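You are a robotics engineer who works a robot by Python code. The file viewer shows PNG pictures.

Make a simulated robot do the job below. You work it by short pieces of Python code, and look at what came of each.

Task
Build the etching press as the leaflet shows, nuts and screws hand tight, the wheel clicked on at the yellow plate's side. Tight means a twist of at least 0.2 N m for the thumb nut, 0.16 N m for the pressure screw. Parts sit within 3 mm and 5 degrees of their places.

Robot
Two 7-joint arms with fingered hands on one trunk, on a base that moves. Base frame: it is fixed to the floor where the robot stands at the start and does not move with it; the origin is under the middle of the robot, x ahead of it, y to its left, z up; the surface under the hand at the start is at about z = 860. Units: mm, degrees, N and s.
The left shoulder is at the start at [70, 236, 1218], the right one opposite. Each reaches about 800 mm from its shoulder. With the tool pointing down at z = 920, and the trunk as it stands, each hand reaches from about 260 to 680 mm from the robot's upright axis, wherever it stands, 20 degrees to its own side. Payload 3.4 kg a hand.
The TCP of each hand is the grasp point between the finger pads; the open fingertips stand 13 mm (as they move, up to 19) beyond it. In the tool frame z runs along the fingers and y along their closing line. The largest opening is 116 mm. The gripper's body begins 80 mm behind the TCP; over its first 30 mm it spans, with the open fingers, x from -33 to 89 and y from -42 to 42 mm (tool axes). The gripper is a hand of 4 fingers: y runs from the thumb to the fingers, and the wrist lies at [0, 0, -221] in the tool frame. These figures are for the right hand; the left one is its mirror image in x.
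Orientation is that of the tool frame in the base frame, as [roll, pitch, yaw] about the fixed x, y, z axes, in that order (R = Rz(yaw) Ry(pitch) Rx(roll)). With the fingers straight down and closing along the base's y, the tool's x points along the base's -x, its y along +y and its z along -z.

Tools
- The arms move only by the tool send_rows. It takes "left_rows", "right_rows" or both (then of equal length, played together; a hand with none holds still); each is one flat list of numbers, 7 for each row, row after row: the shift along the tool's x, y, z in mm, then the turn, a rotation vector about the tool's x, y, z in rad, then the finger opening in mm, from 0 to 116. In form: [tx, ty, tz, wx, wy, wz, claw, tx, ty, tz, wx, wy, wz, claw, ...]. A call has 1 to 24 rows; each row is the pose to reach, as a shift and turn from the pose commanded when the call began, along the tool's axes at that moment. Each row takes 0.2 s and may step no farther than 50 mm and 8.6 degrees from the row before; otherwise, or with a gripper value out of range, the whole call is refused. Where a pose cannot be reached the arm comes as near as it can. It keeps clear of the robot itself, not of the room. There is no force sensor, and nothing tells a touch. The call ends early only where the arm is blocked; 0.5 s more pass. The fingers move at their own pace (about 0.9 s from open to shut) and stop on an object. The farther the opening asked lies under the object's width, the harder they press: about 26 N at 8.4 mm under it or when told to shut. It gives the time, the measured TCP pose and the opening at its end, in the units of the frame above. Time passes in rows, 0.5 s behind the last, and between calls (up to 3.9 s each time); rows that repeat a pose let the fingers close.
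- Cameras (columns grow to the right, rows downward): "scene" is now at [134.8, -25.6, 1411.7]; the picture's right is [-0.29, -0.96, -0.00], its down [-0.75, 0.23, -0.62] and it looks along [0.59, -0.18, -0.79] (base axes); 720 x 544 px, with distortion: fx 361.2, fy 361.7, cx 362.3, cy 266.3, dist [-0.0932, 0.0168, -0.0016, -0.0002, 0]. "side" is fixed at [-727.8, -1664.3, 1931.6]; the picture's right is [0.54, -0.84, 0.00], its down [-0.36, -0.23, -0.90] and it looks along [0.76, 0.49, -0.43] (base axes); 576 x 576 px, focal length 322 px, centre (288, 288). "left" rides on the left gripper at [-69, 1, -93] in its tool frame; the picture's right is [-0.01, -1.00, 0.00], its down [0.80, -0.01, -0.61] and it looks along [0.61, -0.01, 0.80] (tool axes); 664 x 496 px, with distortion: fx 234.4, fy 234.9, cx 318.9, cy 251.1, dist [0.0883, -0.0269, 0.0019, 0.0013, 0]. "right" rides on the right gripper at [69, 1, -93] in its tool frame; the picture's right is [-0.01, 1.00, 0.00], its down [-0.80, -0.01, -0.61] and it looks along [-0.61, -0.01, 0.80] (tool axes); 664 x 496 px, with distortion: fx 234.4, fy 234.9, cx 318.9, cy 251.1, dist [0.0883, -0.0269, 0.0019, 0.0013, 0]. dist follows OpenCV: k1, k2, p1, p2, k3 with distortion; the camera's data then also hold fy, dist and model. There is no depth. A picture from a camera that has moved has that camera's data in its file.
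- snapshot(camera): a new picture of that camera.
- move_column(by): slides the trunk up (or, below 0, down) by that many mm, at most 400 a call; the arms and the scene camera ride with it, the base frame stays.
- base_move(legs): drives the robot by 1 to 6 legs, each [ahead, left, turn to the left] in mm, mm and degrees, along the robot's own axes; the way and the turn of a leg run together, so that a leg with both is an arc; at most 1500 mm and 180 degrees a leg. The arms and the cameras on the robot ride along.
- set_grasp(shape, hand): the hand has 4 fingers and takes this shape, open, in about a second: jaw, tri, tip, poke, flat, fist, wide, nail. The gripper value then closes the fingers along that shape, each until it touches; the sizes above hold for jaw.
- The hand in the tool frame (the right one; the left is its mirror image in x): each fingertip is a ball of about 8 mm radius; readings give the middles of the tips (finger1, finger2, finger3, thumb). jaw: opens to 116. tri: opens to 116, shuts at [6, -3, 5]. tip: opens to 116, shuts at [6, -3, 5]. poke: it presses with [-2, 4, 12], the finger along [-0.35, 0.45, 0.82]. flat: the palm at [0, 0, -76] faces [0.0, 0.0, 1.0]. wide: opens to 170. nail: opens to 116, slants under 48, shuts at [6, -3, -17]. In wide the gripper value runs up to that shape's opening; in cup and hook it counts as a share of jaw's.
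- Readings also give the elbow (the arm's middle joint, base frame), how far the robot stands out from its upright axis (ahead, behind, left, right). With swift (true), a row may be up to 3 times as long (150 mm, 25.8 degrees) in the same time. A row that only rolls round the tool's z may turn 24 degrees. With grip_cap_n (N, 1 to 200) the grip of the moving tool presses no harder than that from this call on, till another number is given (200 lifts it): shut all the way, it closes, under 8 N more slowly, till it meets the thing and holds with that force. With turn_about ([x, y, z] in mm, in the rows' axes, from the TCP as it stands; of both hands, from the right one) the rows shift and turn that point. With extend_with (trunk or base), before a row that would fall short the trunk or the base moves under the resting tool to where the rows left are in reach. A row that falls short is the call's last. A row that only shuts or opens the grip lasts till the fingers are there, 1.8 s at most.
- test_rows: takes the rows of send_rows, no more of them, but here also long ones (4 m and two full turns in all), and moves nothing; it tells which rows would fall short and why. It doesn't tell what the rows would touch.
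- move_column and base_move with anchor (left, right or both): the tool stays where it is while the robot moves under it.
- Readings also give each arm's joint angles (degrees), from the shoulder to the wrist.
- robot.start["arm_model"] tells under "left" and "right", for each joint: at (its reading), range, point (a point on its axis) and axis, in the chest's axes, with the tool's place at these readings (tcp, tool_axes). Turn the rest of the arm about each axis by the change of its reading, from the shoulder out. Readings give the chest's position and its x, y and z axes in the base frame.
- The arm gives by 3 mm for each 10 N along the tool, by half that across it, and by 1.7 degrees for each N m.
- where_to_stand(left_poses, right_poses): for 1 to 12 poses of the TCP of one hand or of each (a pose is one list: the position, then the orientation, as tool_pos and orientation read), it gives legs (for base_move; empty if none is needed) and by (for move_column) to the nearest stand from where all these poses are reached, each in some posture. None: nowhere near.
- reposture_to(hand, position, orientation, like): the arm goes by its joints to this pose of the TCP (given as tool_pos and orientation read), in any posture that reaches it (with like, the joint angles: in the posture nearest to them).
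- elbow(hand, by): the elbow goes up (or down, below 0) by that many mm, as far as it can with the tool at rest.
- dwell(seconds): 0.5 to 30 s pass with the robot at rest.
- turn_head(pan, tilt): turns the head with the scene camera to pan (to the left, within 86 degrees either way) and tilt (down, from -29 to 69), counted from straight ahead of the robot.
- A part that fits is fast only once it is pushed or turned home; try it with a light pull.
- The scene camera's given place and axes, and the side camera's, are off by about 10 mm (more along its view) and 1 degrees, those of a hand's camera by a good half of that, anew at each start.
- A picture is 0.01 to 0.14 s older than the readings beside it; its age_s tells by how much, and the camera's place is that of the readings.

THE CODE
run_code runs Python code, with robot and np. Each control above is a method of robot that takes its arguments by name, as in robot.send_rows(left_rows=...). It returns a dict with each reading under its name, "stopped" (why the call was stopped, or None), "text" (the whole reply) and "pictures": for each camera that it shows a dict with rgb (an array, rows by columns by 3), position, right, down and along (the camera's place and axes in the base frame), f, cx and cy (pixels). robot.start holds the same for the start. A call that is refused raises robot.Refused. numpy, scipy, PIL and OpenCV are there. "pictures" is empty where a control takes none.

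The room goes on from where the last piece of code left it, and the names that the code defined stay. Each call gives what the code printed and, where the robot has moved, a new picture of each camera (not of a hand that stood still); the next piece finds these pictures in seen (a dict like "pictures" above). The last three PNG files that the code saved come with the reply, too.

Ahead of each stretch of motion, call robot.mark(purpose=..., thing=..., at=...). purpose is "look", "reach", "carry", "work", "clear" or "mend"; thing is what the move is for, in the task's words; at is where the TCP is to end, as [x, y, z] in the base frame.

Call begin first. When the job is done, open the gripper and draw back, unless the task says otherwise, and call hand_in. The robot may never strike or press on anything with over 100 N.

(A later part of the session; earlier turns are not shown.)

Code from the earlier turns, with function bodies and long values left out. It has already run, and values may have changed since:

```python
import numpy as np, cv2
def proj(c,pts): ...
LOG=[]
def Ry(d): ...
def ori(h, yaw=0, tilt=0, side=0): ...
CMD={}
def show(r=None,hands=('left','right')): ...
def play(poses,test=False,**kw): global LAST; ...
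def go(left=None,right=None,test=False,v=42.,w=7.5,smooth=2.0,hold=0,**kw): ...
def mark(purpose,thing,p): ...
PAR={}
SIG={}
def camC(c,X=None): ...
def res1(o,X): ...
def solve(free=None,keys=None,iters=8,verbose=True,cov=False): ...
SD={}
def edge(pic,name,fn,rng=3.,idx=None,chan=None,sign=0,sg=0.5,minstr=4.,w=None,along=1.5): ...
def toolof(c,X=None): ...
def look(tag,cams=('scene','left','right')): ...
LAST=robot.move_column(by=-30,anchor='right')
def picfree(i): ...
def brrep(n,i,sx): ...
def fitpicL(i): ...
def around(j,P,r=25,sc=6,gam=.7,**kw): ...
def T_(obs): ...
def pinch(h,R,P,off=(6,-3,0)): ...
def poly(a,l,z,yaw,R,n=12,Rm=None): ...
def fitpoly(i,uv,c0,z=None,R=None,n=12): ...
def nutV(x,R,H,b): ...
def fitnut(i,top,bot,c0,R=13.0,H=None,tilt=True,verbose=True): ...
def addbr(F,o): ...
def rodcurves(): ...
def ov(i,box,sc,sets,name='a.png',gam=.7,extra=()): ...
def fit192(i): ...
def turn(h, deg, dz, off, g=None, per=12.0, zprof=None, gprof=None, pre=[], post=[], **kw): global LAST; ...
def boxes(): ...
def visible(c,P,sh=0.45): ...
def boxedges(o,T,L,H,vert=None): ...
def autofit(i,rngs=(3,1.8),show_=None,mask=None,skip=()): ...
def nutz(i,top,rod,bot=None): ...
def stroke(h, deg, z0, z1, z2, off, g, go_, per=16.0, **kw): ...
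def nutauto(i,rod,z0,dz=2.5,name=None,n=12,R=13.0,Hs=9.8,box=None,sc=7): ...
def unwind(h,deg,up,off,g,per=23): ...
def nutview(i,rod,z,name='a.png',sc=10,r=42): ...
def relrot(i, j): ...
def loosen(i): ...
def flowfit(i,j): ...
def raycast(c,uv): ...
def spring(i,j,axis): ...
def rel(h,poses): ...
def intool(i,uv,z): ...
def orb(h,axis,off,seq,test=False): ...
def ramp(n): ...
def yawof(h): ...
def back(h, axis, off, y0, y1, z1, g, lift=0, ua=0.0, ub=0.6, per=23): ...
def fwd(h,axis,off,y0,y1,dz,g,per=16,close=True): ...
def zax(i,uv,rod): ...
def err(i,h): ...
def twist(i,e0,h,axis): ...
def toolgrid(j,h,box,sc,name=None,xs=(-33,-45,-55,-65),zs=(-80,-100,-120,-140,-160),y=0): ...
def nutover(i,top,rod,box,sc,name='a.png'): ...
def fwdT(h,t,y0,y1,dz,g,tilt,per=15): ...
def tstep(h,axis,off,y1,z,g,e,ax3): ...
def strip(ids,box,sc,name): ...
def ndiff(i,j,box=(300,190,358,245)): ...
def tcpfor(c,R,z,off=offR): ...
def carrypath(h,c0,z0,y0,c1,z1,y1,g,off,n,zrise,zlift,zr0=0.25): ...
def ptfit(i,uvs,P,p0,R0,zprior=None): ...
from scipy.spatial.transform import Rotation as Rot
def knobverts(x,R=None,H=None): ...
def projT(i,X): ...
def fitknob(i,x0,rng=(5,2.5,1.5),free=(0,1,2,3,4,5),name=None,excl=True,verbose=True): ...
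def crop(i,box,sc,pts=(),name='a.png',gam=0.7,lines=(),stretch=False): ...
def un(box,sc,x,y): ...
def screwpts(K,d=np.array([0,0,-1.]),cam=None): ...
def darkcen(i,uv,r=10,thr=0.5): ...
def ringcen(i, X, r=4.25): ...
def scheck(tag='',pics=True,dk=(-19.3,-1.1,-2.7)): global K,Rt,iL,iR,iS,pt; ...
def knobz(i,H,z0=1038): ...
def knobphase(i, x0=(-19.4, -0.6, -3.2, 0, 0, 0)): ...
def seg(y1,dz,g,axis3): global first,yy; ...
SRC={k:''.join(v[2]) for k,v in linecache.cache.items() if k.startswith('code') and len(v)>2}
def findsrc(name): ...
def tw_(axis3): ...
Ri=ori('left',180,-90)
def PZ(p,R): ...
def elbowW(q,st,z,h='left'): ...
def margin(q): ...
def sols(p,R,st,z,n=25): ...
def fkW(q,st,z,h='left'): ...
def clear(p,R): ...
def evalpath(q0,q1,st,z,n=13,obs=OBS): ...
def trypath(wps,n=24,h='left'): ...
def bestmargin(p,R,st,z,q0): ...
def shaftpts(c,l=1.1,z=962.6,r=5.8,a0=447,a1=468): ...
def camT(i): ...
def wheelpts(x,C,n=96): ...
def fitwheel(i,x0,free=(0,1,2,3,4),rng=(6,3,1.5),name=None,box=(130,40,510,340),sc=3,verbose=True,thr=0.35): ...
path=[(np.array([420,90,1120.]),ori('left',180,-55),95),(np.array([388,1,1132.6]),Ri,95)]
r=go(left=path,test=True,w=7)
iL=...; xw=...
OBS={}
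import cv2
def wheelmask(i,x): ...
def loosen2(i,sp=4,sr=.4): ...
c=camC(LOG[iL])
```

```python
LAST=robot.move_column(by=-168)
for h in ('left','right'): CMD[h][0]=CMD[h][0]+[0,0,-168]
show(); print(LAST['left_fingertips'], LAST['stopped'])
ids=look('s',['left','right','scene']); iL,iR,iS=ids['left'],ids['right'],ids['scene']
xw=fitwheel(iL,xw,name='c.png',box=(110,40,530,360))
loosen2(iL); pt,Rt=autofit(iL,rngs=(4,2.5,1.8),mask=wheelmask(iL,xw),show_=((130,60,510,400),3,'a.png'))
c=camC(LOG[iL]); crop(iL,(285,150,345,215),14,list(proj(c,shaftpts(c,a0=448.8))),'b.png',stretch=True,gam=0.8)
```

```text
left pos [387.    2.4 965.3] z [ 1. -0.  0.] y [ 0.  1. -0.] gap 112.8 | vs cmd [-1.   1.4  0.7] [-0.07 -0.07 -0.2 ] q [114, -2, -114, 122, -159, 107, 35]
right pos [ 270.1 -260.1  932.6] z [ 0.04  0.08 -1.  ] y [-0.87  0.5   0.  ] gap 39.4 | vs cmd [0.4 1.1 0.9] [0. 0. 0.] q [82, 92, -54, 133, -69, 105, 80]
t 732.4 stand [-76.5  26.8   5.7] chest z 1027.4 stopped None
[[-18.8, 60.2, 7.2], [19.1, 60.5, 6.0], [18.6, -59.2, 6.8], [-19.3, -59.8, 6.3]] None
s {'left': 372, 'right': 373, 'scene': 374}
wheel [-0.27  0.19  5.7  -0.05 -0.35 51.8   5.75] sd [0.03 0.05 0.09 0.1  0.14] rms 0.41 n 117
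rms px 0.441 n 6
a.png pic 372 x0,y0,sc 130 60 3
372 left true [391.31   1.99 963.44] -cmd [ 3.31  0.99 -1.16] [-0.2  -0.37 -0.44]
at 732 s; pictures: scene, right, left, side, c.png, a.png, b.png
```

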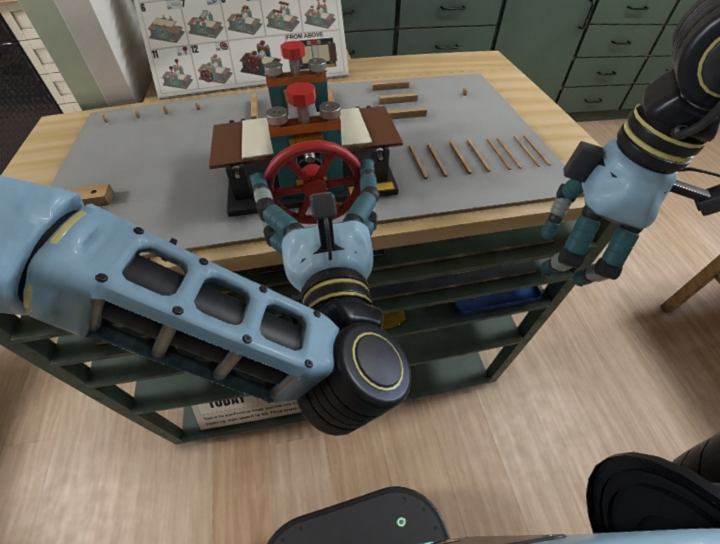

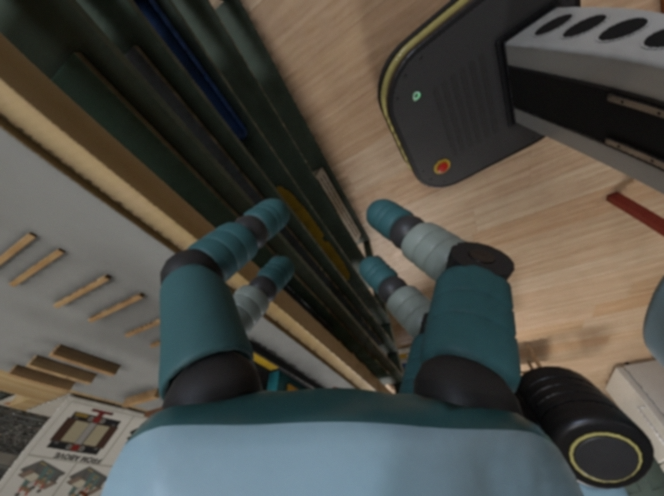

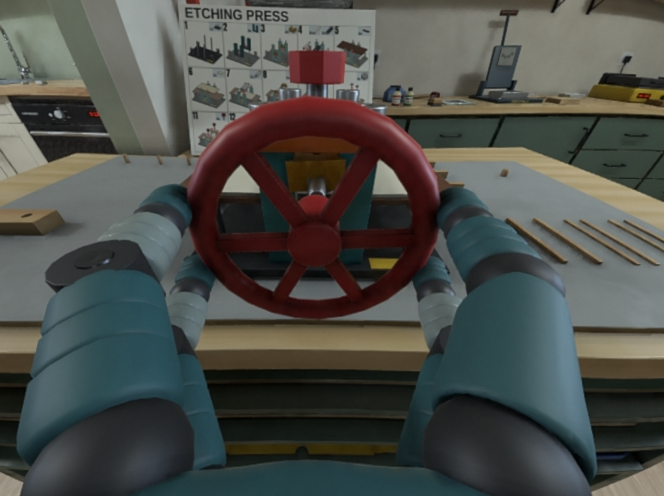

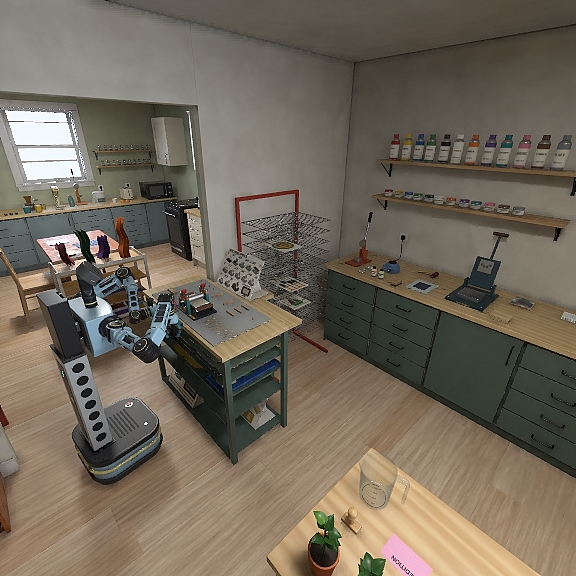

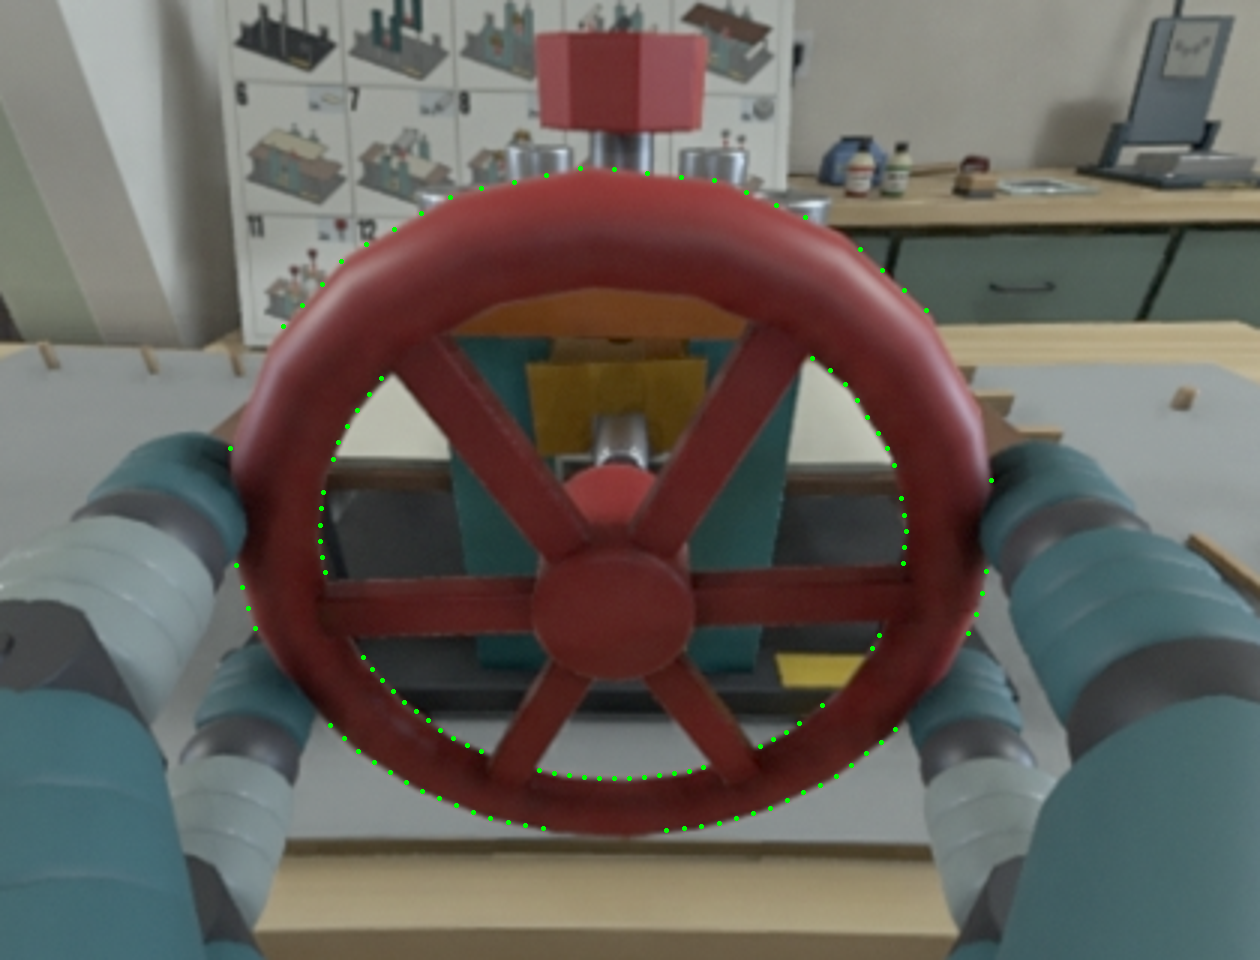

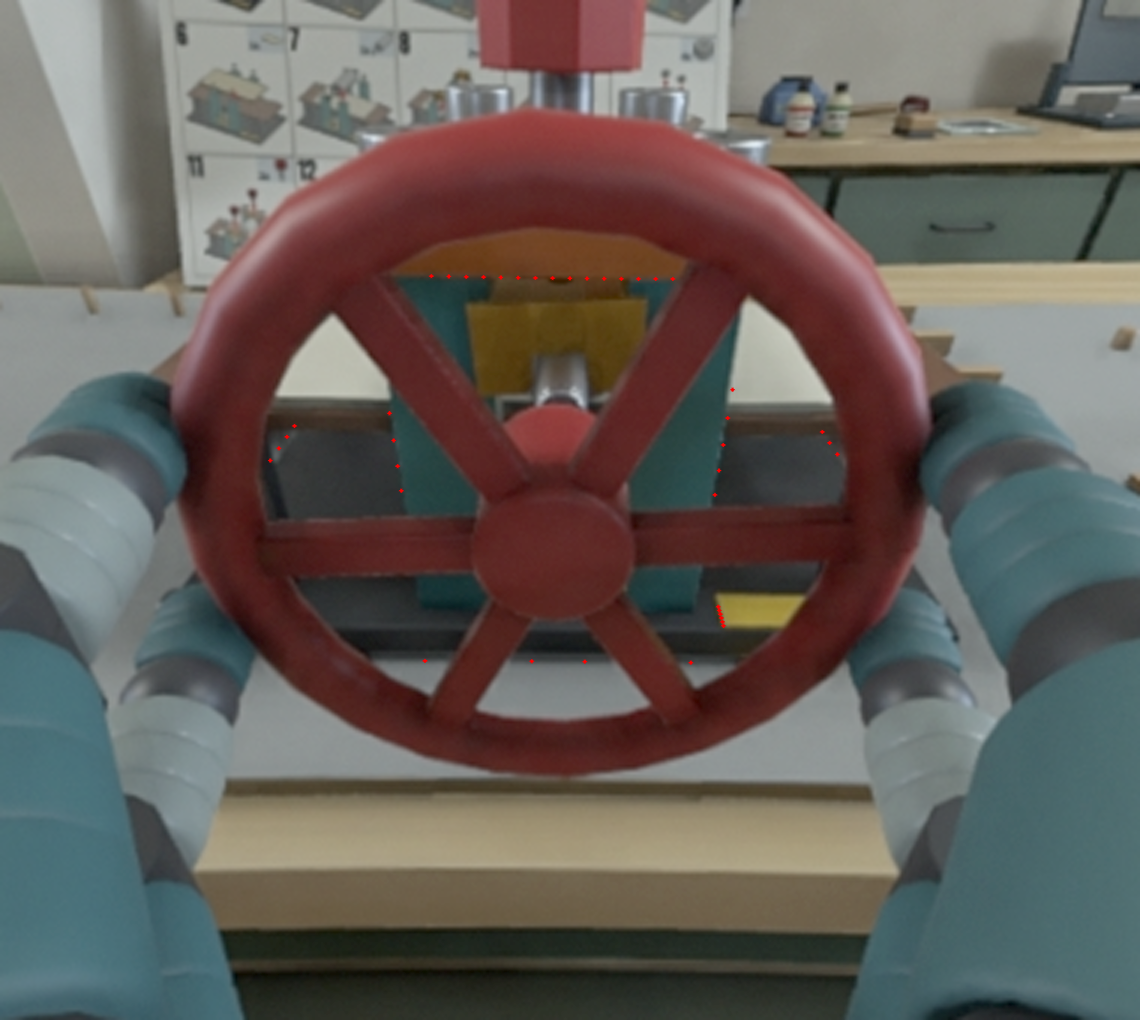

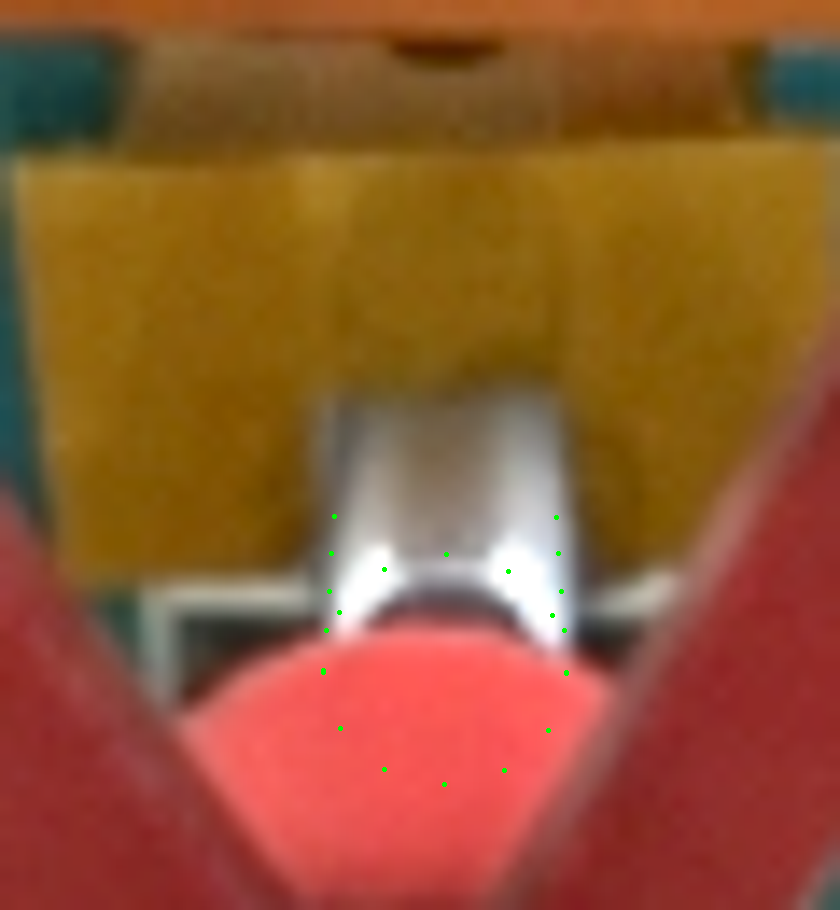

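```python
print(findsrc('edge')[-1][1]); print(findsrc('solve')[-1][1]); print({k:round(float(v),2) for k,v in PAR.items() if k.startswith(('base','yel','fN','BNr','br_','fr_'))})
crop(iL,(240,40,400,115),8,[],'a.png',gam=0.8)
```

```text
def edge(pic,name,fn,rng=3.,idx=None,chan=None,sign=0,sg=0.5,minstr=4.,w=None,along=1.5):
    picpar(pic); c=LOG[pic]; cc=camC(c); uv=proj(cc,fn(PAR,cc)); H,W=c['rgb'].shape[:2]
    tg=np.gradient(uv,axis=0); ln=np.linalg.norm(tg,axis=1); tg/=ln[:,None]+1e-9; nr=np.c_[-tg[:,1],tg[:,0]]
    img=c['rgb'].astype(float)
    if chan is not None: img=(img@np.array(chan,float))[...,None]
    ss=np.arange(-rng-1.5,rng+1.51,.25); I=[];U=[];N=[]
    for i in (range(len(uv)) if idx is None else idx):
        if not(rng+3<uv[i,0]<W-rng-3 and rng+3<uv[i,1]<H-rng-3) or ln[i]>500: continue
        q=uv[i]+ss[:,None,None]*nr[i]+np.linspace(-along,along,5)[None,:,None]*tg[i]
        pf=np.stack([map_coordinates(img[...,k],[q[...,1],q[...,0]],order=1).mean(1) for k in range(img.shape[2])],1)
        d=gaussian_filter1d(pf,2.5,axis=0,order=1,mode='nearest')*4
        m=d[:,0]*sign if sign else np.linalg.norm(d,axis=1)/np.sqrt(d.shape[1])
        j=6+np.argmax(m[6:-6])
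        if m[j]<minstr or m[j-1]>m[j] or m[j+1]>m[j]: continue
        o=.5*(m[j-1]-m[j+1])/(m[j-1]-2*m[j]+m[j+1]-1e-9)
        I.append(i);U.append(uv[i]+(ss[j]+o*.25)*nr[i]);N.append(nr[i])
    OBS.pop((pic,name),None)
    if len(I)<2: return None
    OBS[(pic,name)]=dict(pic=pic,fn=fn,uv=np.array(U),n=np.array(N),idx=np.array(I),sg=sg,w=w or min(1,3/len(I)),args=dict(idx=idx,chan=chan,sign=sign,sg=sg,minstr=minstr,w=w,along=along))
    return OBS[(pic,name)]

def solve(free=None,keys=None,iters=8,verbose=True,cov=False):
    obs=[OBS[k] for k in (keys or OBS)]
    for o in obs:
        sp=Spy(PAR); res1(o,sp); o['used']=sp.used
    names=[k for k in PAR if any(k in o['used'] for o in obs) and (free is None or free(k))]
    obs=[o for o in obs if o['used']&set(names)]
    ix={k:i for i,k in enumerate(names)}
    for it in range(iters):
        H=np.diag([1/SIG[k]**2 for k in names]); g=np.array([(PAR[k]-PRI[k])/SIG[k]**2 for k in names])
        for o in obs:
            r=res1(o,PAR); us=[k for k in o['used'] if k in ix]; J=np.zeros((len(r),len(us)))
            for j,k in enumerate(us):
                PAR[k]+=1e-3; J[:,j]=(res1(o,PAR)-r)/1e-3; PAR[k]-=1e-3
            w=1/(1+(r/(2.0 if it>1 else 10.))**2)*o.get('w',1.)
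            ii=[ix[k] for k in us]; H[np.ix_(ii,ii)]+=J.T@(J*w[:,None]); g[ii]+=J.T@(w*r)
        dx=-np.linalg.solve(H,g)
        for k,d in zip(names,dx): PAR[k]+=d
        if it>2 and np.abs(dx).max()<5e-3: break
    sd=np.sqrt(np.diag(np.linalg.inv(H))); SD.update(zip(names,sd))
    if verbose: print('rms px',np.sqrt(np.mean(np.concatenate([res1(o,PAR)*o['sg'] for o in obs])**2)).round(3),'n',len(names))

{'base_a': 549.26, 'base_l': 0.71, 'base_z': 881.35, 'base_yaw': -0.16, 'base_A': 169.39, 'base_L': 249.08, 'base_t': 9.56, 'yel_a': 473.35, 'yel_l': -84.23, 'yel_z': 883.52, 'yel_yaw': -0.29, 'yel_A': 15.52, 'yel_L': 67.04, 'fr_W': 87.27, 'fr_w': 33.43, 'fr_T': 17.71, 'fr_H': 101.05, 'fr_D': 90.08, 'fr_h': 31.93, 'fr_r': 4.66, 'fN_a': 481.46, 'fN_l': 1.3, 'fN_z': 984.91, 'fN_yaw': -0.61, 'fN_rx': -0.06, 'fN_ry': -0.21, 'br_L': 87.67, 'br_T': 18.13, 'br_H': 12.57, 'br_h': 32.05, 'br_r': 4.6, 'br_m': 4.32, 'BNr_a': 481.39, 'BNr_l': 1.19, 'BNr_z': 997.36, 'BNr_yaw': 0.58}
at 732 s; pictures: a.png
```

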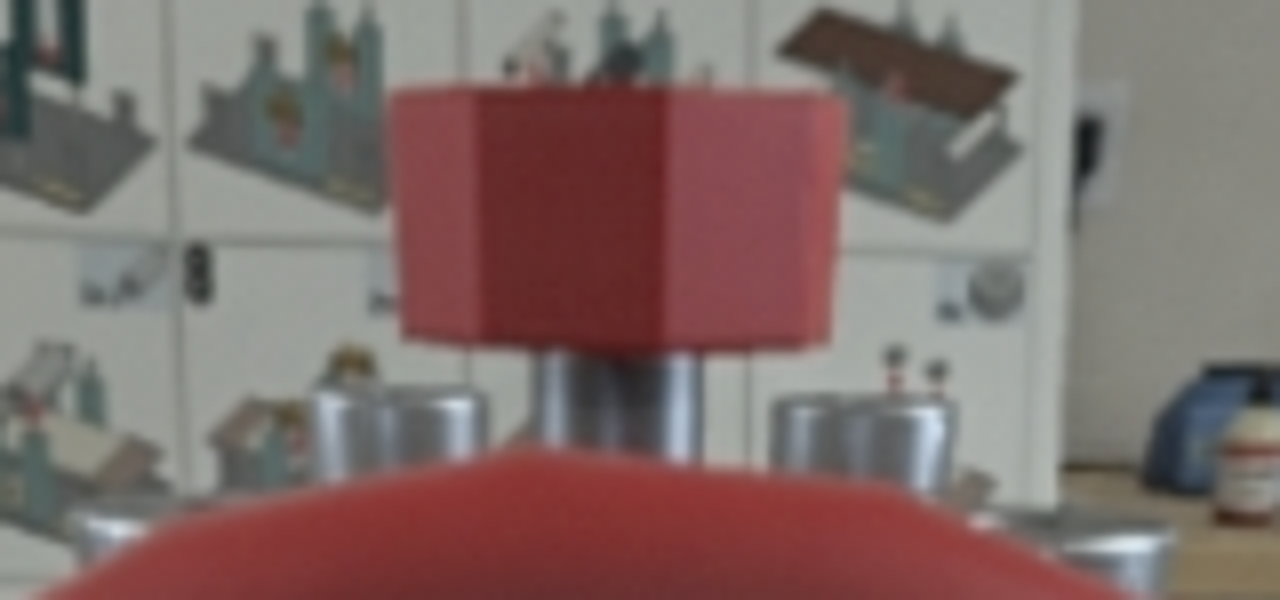

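```python
def L_(p,q,n=8): return lambda X,c,p=np.array(p,float),q=np.array(q,float),n=n: seg(p,q,n,0.0)
XF={'x#knobT':L_([465.3,-5,1036.4],[465.3,7.5,1036.4]),'x#knobB':L_([466.3,-11,1022.5],[465.0,-5,1022.5],4),'x#knobB2':L_([466,8,1022.5],[468,12,1022.5],4),
    'x#nutFL':L_([629.5,27,1011.5],[629.5,38,1011.5],5),'x#nutFR':L_([629.5,-37,1011.5],[629.5,-26,1011.5],5),
    'x#nutNL':L_([493.5,29,1011.5],[493.5,37,1011.5],5),'x#nutNR':L_([493.5,-36,1011.5],[493.5,-27,1011.5],5),
    'x#frB':L_([472.6,-41,883.6],[472.6,43,883.6],24),'x#frL':L_([472.6,44.9,982],[472.6,44.9,888],20),'x#frR':L_([472.6,-42.3,982],[472.6,-42.3,888],20),
    'x#brB':L_([472.3,-41,984.8],[472.3,43,984.8],24),'x#brT':L_([472.3,-41,997.35],[472.3,43,997.35],24),
    'x#yN':L_([465.6,-115,883.5],[465.6,-53,883.5],20),'x#yF':L_([481.1,-115,883.5],[481.1,-53,883.5],20),'x#yL':L_([467,-50.7,883.5],[480,-50.7,883.5],6)}
def wfit(i,xw,show_=None,sr=0.12,skip=('x#frB',),shaftz=962.3):
    for k in range(3): SIG['p%d_%d'%(i,k)]=5.; SIG['p%d_%d'%(i,k+3)]=sr if k==0 else 0.3
    mk=wheelmask(i,xw); 
    for k in [k for k in OBS if k[0]==i]: OBS.pop(k)
    for rng in (3.5,2,1.5):
        c=camC(LOG[i]); cv=[]
        for n,f in XF.items():
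            if n in skip: continue
            P=f(PAR,c); uv=proj(c,P); ok=(uv[:,0]>25)&(uv[:,0]<640)&(uv[:,1]>8)&(uv[:,1]<488)
            ok[ok]&=mk[uv[ok,1].astype(int),uv[ok,0].astype(int)]==0
            if ok.sum()>=2:
                o=edge(i,n,f,rng,idx=list(np.where(ok)[0]))
                if o: cv.append((n,f,ok,o))
        solve(free=picfree(i),verbose=(rng==1.5))
    p,R=toolof(LOG[i]); pc,Rc=LOG[i]['cmd']['left'][:2]
    print('true',p.round(2),'-cmd',(p-pc).round(2),Rot.from_matrix(R@Rc.T).as_rotvec(degrees=True).round(2),'sd',[round(SD['p%d_%d'%(i,k)],2) for k in range(6)])
    print({n[2:]:round(float(np.mean(res1(o,PAR))*o['sg']),2) for n,f,ok,o in cv})
    Q=Rot.from_rotvec(np.radians([xw[3],xw[4],0])).as_matrix(); d=R@Q[:,2]; cw=p+R@xw[:3]; m=cw+d*23
    print('rim centre',cw.round(2),'mouth',m.round(2),'axis tilt l,z (deg)',np.degrees(d[1:]).round(2))
    if show_:
        c=camC(LOG[i]); crop(i,show_[0],show_[1],[uv for n,f,ok,o in cv for uv in proj(c,f(PAR,c)[ok])],show_[2],gam=0.7)
    return p,R,m,d
pt,Rt,m,d=wfit(iL,xw,((200,40,440,290),4,'a.png'))
c=camC(LOG[iL]); crop(iL,(295,165,339,210),20,list(proj(c,shaftpts(c,a0=448.8,l=1.0,z=962.3,r=5.9,a1=468.5))),'b.png',stretch=True,gam=0.8)
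```

```text
rms px 0.397 n 6
true [387.9    1.98 964.58] -cmd [-0.1   0.98 -0.02] [-0.04 -0.14 -0.41] sd [np.float64(0.95), np.float64(0.31), np.float64(0.3), np.float64(0.06), np.float64(0.24), np.float64(0.17)]
{'knobT': 0.12, 'knobB': -0.14, 'knobB2': -0.1, 'nutFL': -0.23, 'nutFR': 0.19, 'nutNR': 0.75, 'frL': -0.57, 'frR': 0.37, 'brB': -0.1, 'yN': -0.1, 'yF': -0.24, 'yL': -0.21}
rim centre [393.59   2.13 964.86] mouth [416.59   1.98 965.06] axis tilt l,z (deg) [-0.36  0.49]
at 732 s; pictures: a.png, b.png
```

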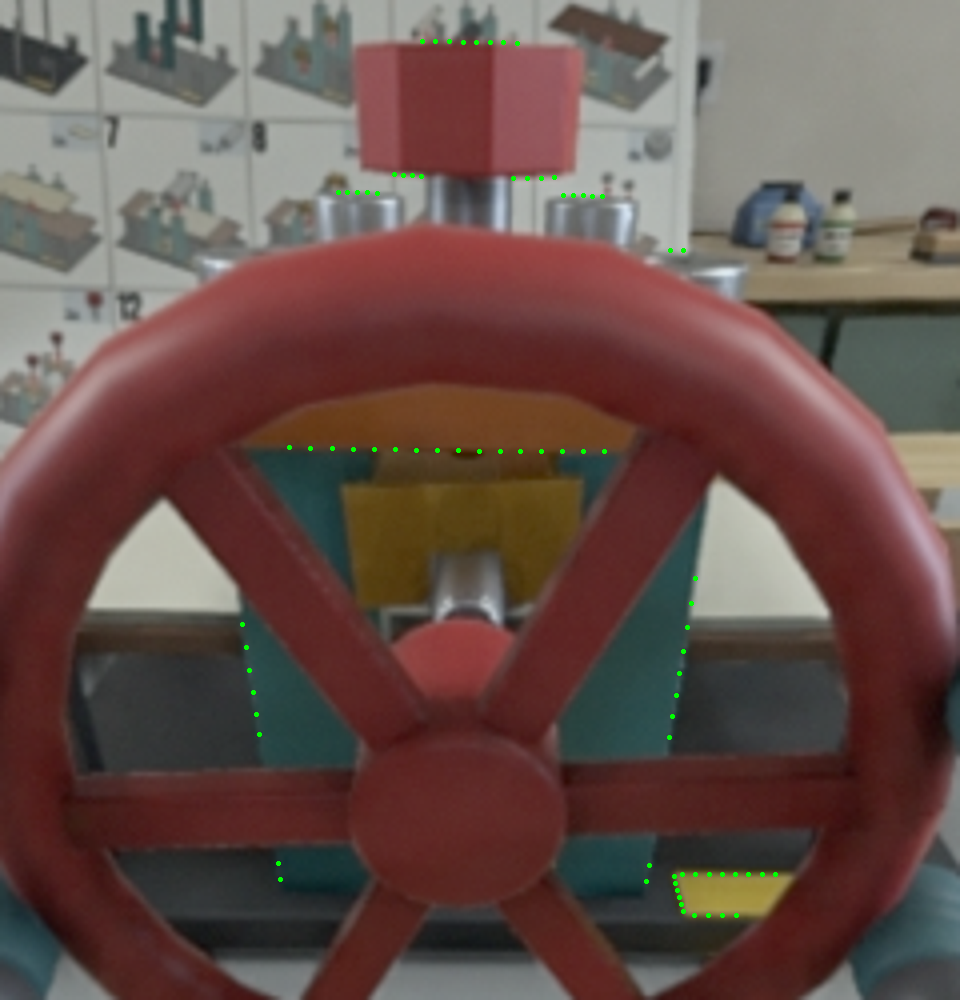

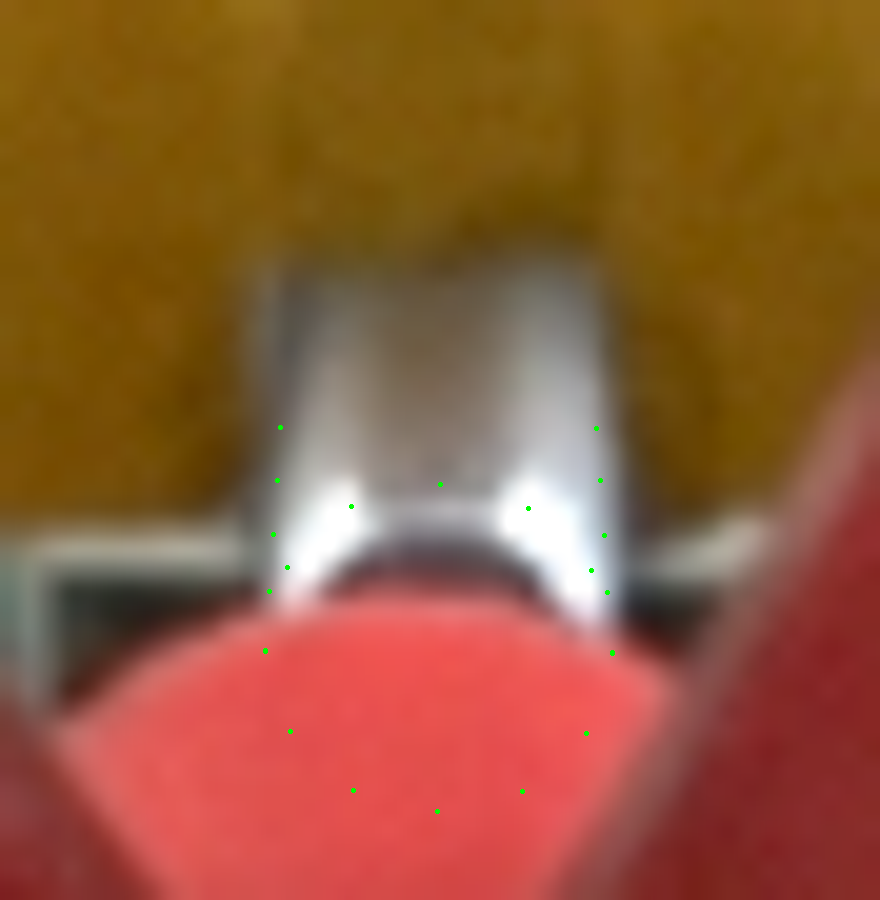

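```python
pL,RL,_=CMD['left']
R1=Ry(0.45)@RL; print(np.round(R1[:,2],4))
p1=pL+[28,-0.85,-3.0]
go(left=[(pL+[12,-0.85,-3.0],R1,95,9),(p1,R1,95,7)])
show(hands=['left']); print(LAST['left_fingertips'])
ids=look('s',['left','scene']); iL,iS=ids['left'],ids['scene']
xw=fitwheel(iL,xw,name='c.png',box=(110,40,530,360))
pt,Rt,m,d=wfit(iL,xw,((180,20,460,320),4,'a.png'))
c=camC(LOG[iL]); crop(iL,(290,165,342,220),17,list(proj(c,shaftpts(c,a0=448.8,l=1.0,z=961.8,r=5.9,a1=468.5))),'b.png',stretch=True,gam=0.8)
```

```text
[ 1.   -0.   -0.01]
left pos [415.3   1.  962.1] z [ 1.   -0.   -0.01] y [0. 1. 0.] gap 112.6 | vs cmd [-0.7  0.8  0.5] [ 0.02 -0.05 -0.1 ] q [122, -6, -120, 117, -152, 98, 42]
t 734.2 stand [-76.5  26.8   5.7] chest z 1027.1 stopped None
[[-18.8, 60.2, 7.2], [19.1, 60.5, 6.0], [18.6, -59.2, 6.8], [-17.3, -59.6, 5.6]]
s {'left': 375, 'scene': 376}
wheel [-0.2   0.2   5.48 -0.05 -0.62 51.8   5.75] sd [0.03 0.04 0.09 0.09 0.12] rms 0.37 n 120
rms px 0.512 n 6
true [415.17   0.72 961.68] -cmd [-0.83  0.57  0.08] [ 0.09 -0.08 -0.36] sd [np.float64(0.81), np.float64(0.27), np.float64(0.26), np.float64(0.06), np.float64(0.24), np.float64(0.17)]
{'knobT': 0.17, 'knobB': -0.17, 'knobB2': -0.14, 'nutFL': -0.54, 'nutFR': 0.44, 'nutNL': 0.29, 'nutNR': 0.22, 'frL': -0.47, 'frR': 0.21, 'brB': 0.23, 'yF': -0.35, 'yL': -0.19}
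rim centre [420.64   0.89 961.85] mouth [443.64   0.77 961.95] axis tilt l,z (deg) [-0.31  0.25]
at 734 s; pictures: scene, left, side, c.png, a.png, b.png
```

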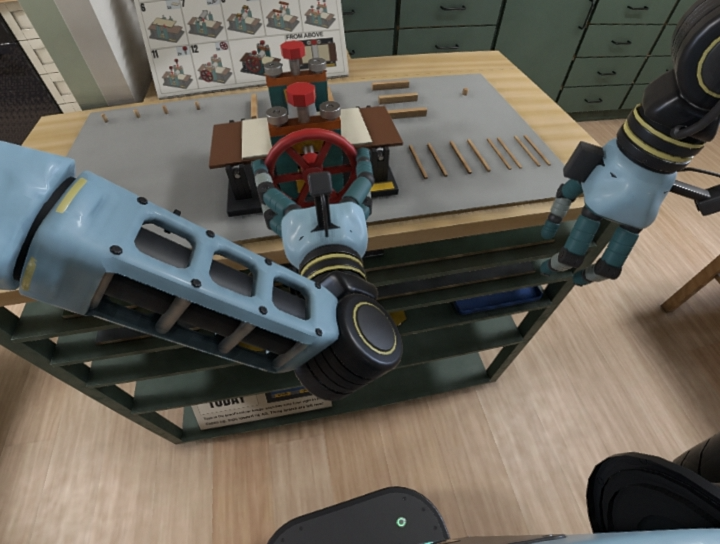

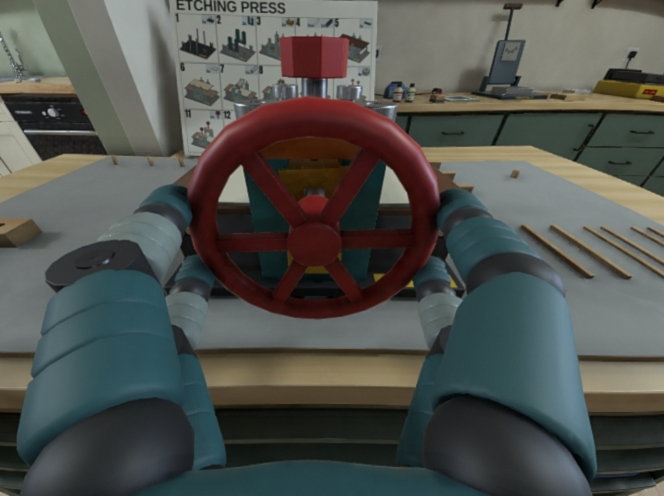

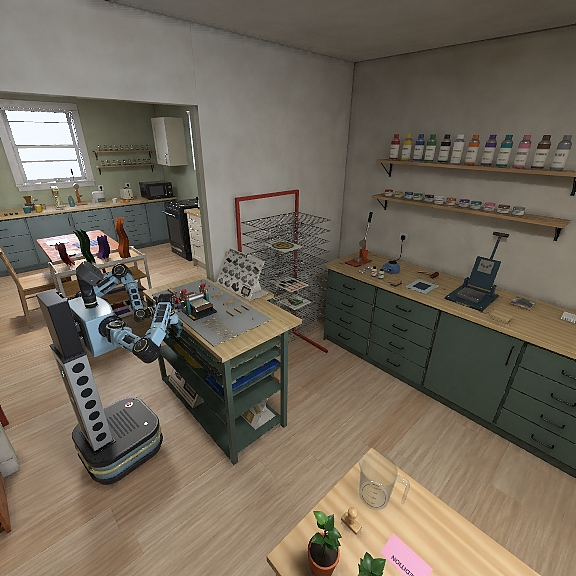

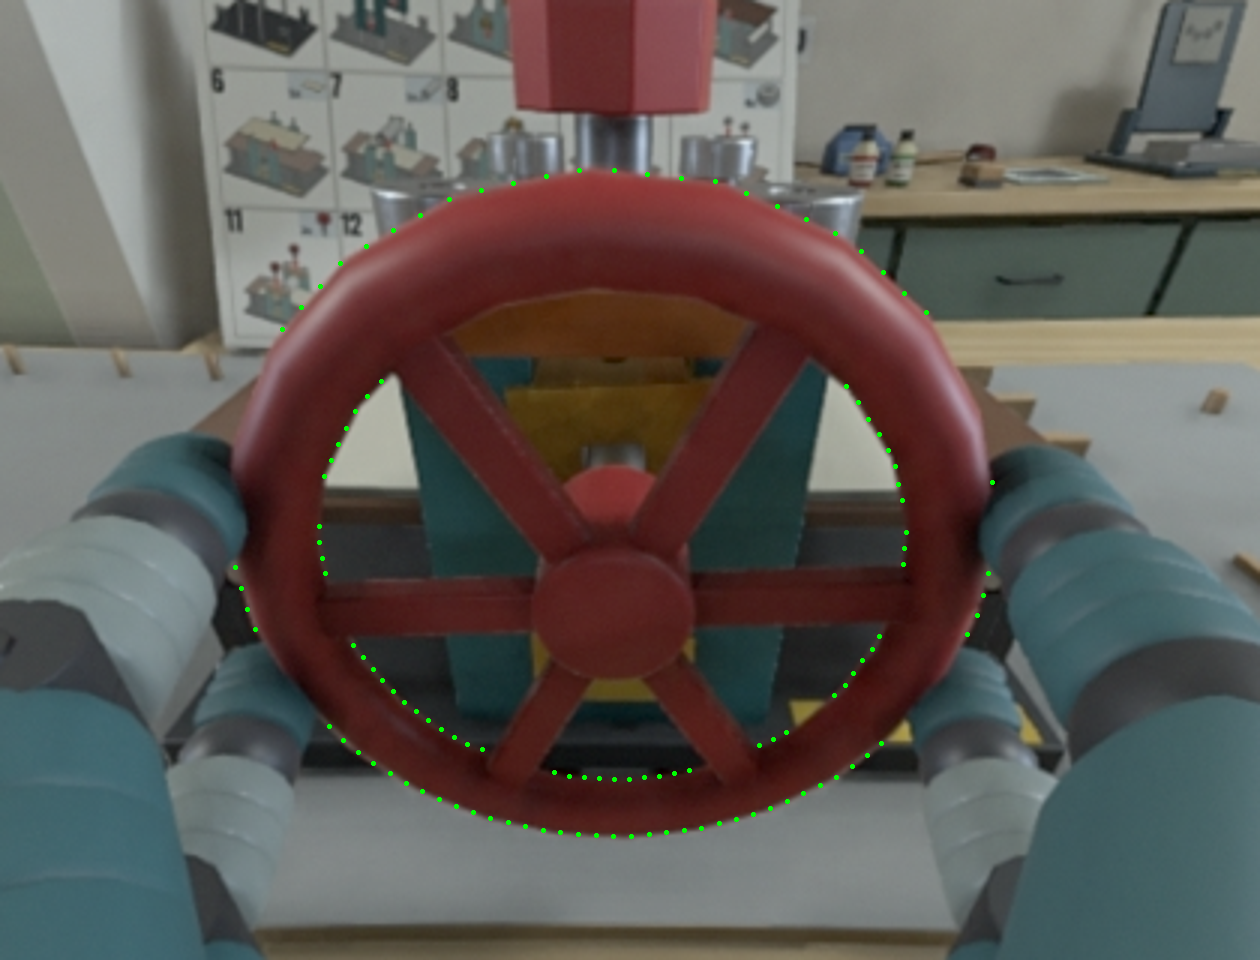

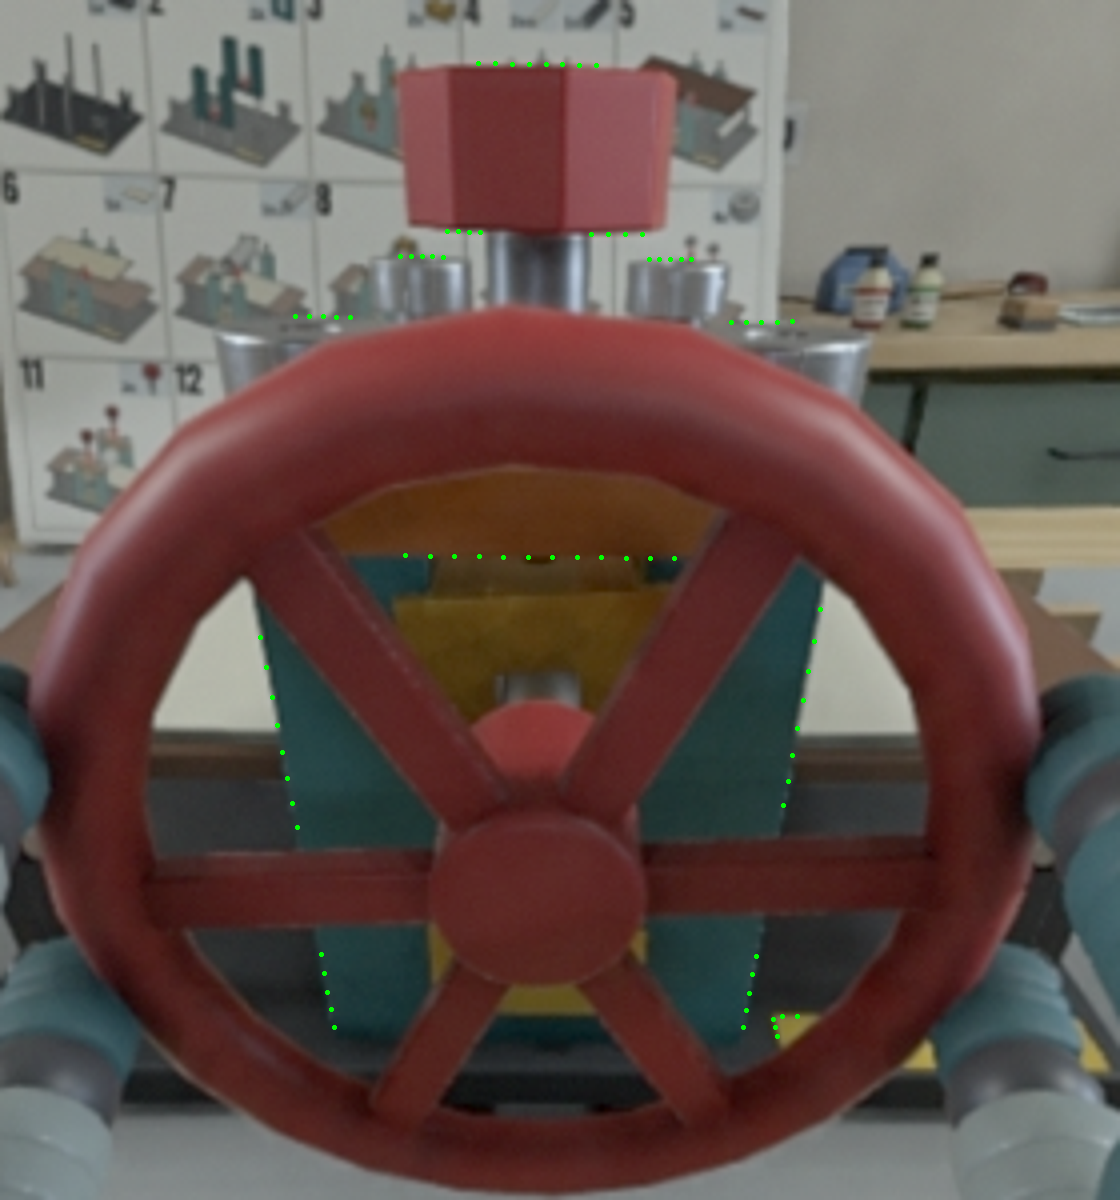

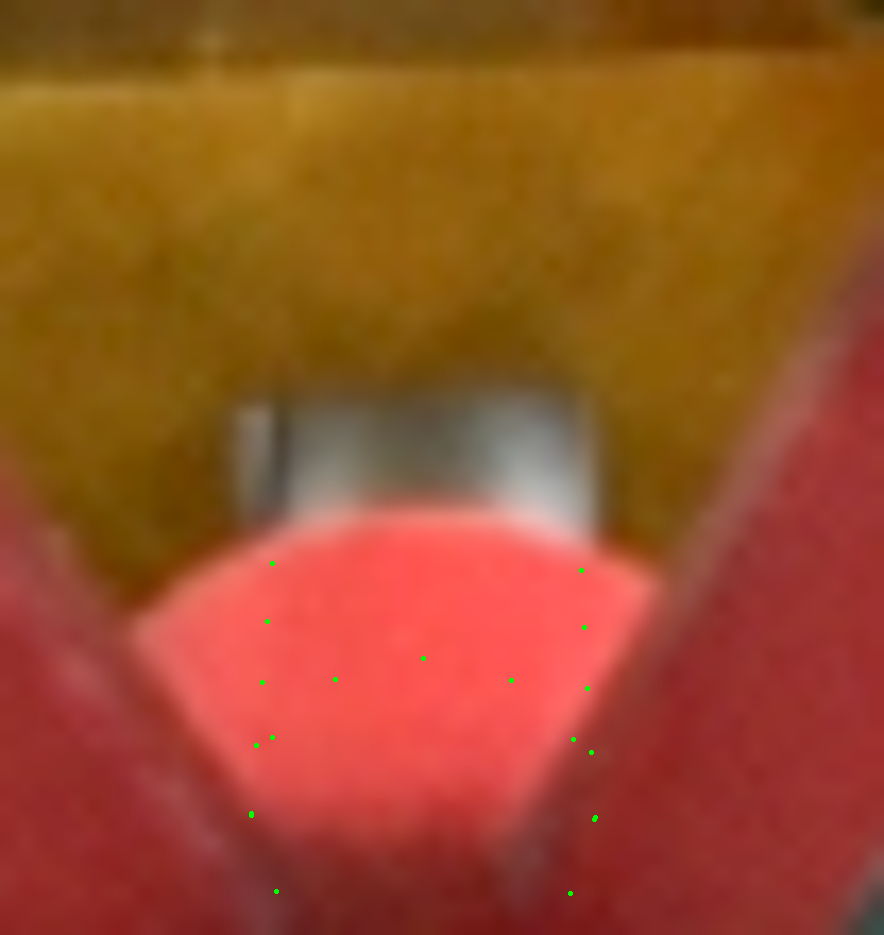

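```python
def wcheck(pic=True):
    global iL,xw,pt,Rt,m,d
    show(hands=['left']); print(LAST['left_fingertips'])
    iL=look('s',['left'])['left']
    xw=fitwheel(iL,xw)
    pt,Rt,m,d=wfit(iL,xw,((180,10,460,330),3,'a.png') if pic else None)
pL,RL,_=CMD['left']
mark('work','wheel',[441,1.0,962])
play({'left':[(pL+[da,0.15,-0.05],RL,95) for da in (2.5,5,7,9,11.5)]})
wcheck()
```

```text
left pos [425.7   0.8 961. ] z [ 1.   -0.01 -0.01] y [0.01 1.   0.  ] gap 112.4 | vs cmd [-1.8  0.5 -0.5] [ 0.02 -0.15 -0.3 ] q [125, -7, -123, 116, -151, 95, 45]
t 735.9 stand [-76.5  26.8   5.7] chest z 1027.6 stopped None
[[-18.8, 60.2, 7.2], [19.1, 60.5, 6.0], [18.6, -59.2, 6.8], [-17.3, -59.6, 5.6]]
s {'left': 377}
wheel [-0.32  0.24  5.42  0.02 -1.06 51.8   5.75] sd [0.03 0.05 0.08 0.1  0.12] rms 0.37 n 111
rms px 0.538 n 6
true [426.     0.74 961.47] -cmd [-1.5   0.44 -0.08] [-0.02 -0.23 -0.42] sd [np.float64(0.71), np.float64(0.24), np.float64(0.23), np.float64(0.06), np.float64(0.22), np.float64(0.15)]
{'knobT': 0.18, 'knobB': -0.35, 'knobB2': 0.01, 'nutFL': -0.26, 'nutFR': 0.35, 'nutNL': 0.22, 'nutNR': 0.42, 'frL': -0.51, 'frR': 0.4, 'brB': -0.37, 'yN': -0.22}
rim centre [431.42   0.95 961.76] mouth [454.42   0.77 962.1 ] axis tilt l,z (deg) [-0.44  0.84]
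at 736 s; pictures: scene, left, side, a.png
```

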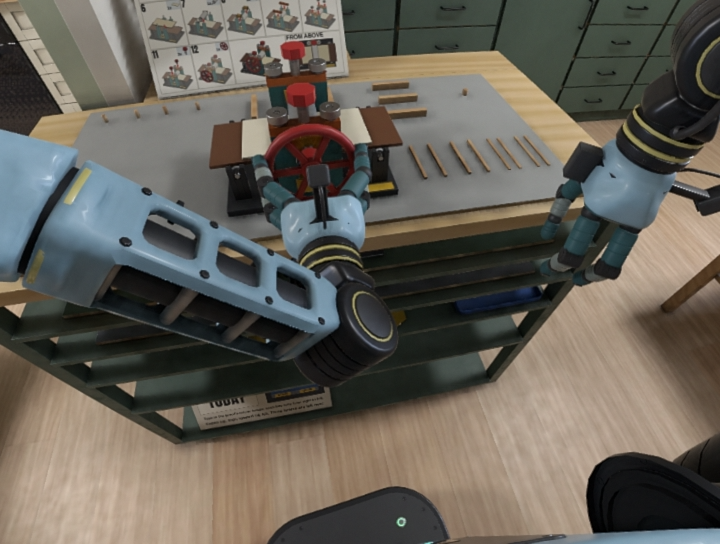

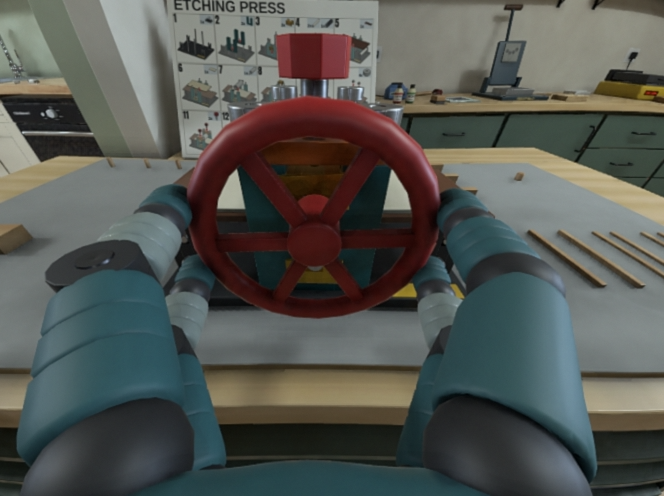

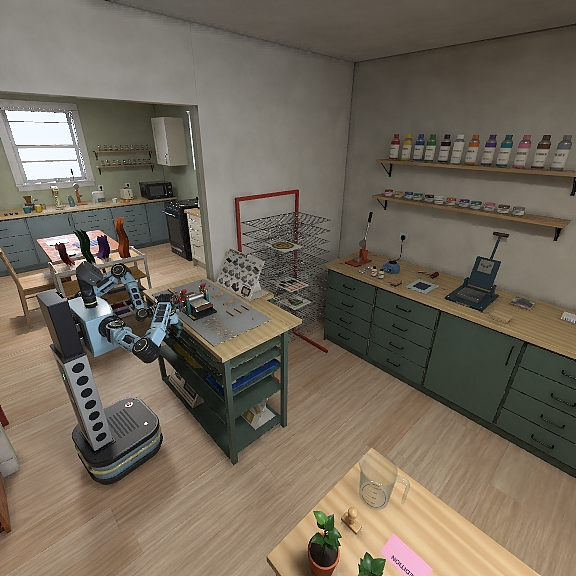

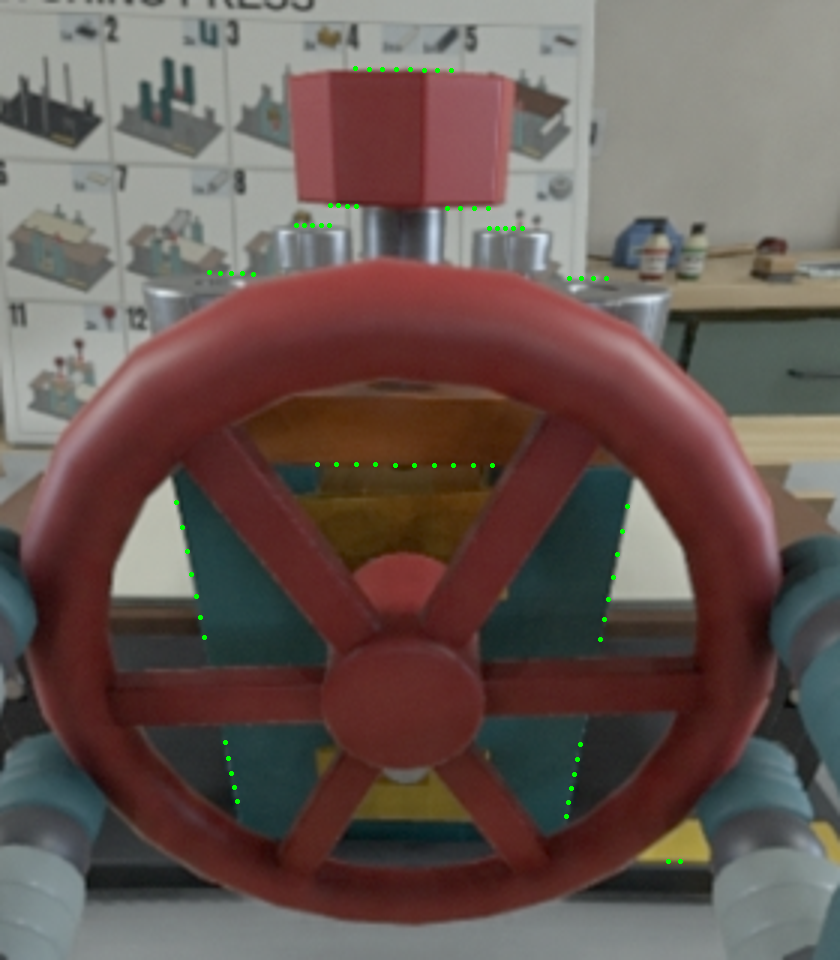

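```python
pL,RL,_=CMD['left']
play({'left':[(pL+[da,0.1,0.35],RL,95) for da in (2.5,5,7.5,10)]})
wcheck()
```

```text
left pos [435.4   1.5 962. ] z [ 1.   -0.   -0.01] y [0. 1. 0.] gap 112.4 | vs cmd [-2.1  1.1  0.1] [ 0.02 -0.15 -0.2 ] q [125, -7, -123, 114, -152, 93, 44]
t 737.3 stand [-76.5  26.8   5.7] chest z 1026.8 stopped None
[[-18.8, 60.2, 7.2], [19.1, 60.5, 6.0], [18.6, -59.2, 6.8], [-17.3, -59.6, 5.6]]
s {'left': 378}
wheel [-0.31  0.23  5.22  0.04 -0.96 51.8   5.75] sd [0.04 0.05 0.09 0.11 0.13] rms 0.39 n 101
rms px 0.558 n 6
true [435.72   0.74 961.66] -cmd [-1.78  0.34 -0.24] [-0.03 -0.2  -0.47] sd [np.float64(0.66), np.float64(0.2), np.float64(0.19), np.float64(0.05), np.float64(0.22), np.float64(0.14)]
{'knobT': 0.13, 'knobB': -0.4, 'knobB2': -0.04, 'nutFL': -0.02, 'nutFR': 0.25, 'nutNL': 0.21, 'nutNR': 0.77, 'frL': -0.49, 'frR': 0.5, 'brB': 0.29, 'brT': -0.11, 'yN': -0.25}
rim centre [440.94   0.93 961.94] mouth [463.94   0.72 962.23] axis tilt l,z (deg) [-0.5   0.71]
at 737 s; pictures: scene, left, side, a.png
```

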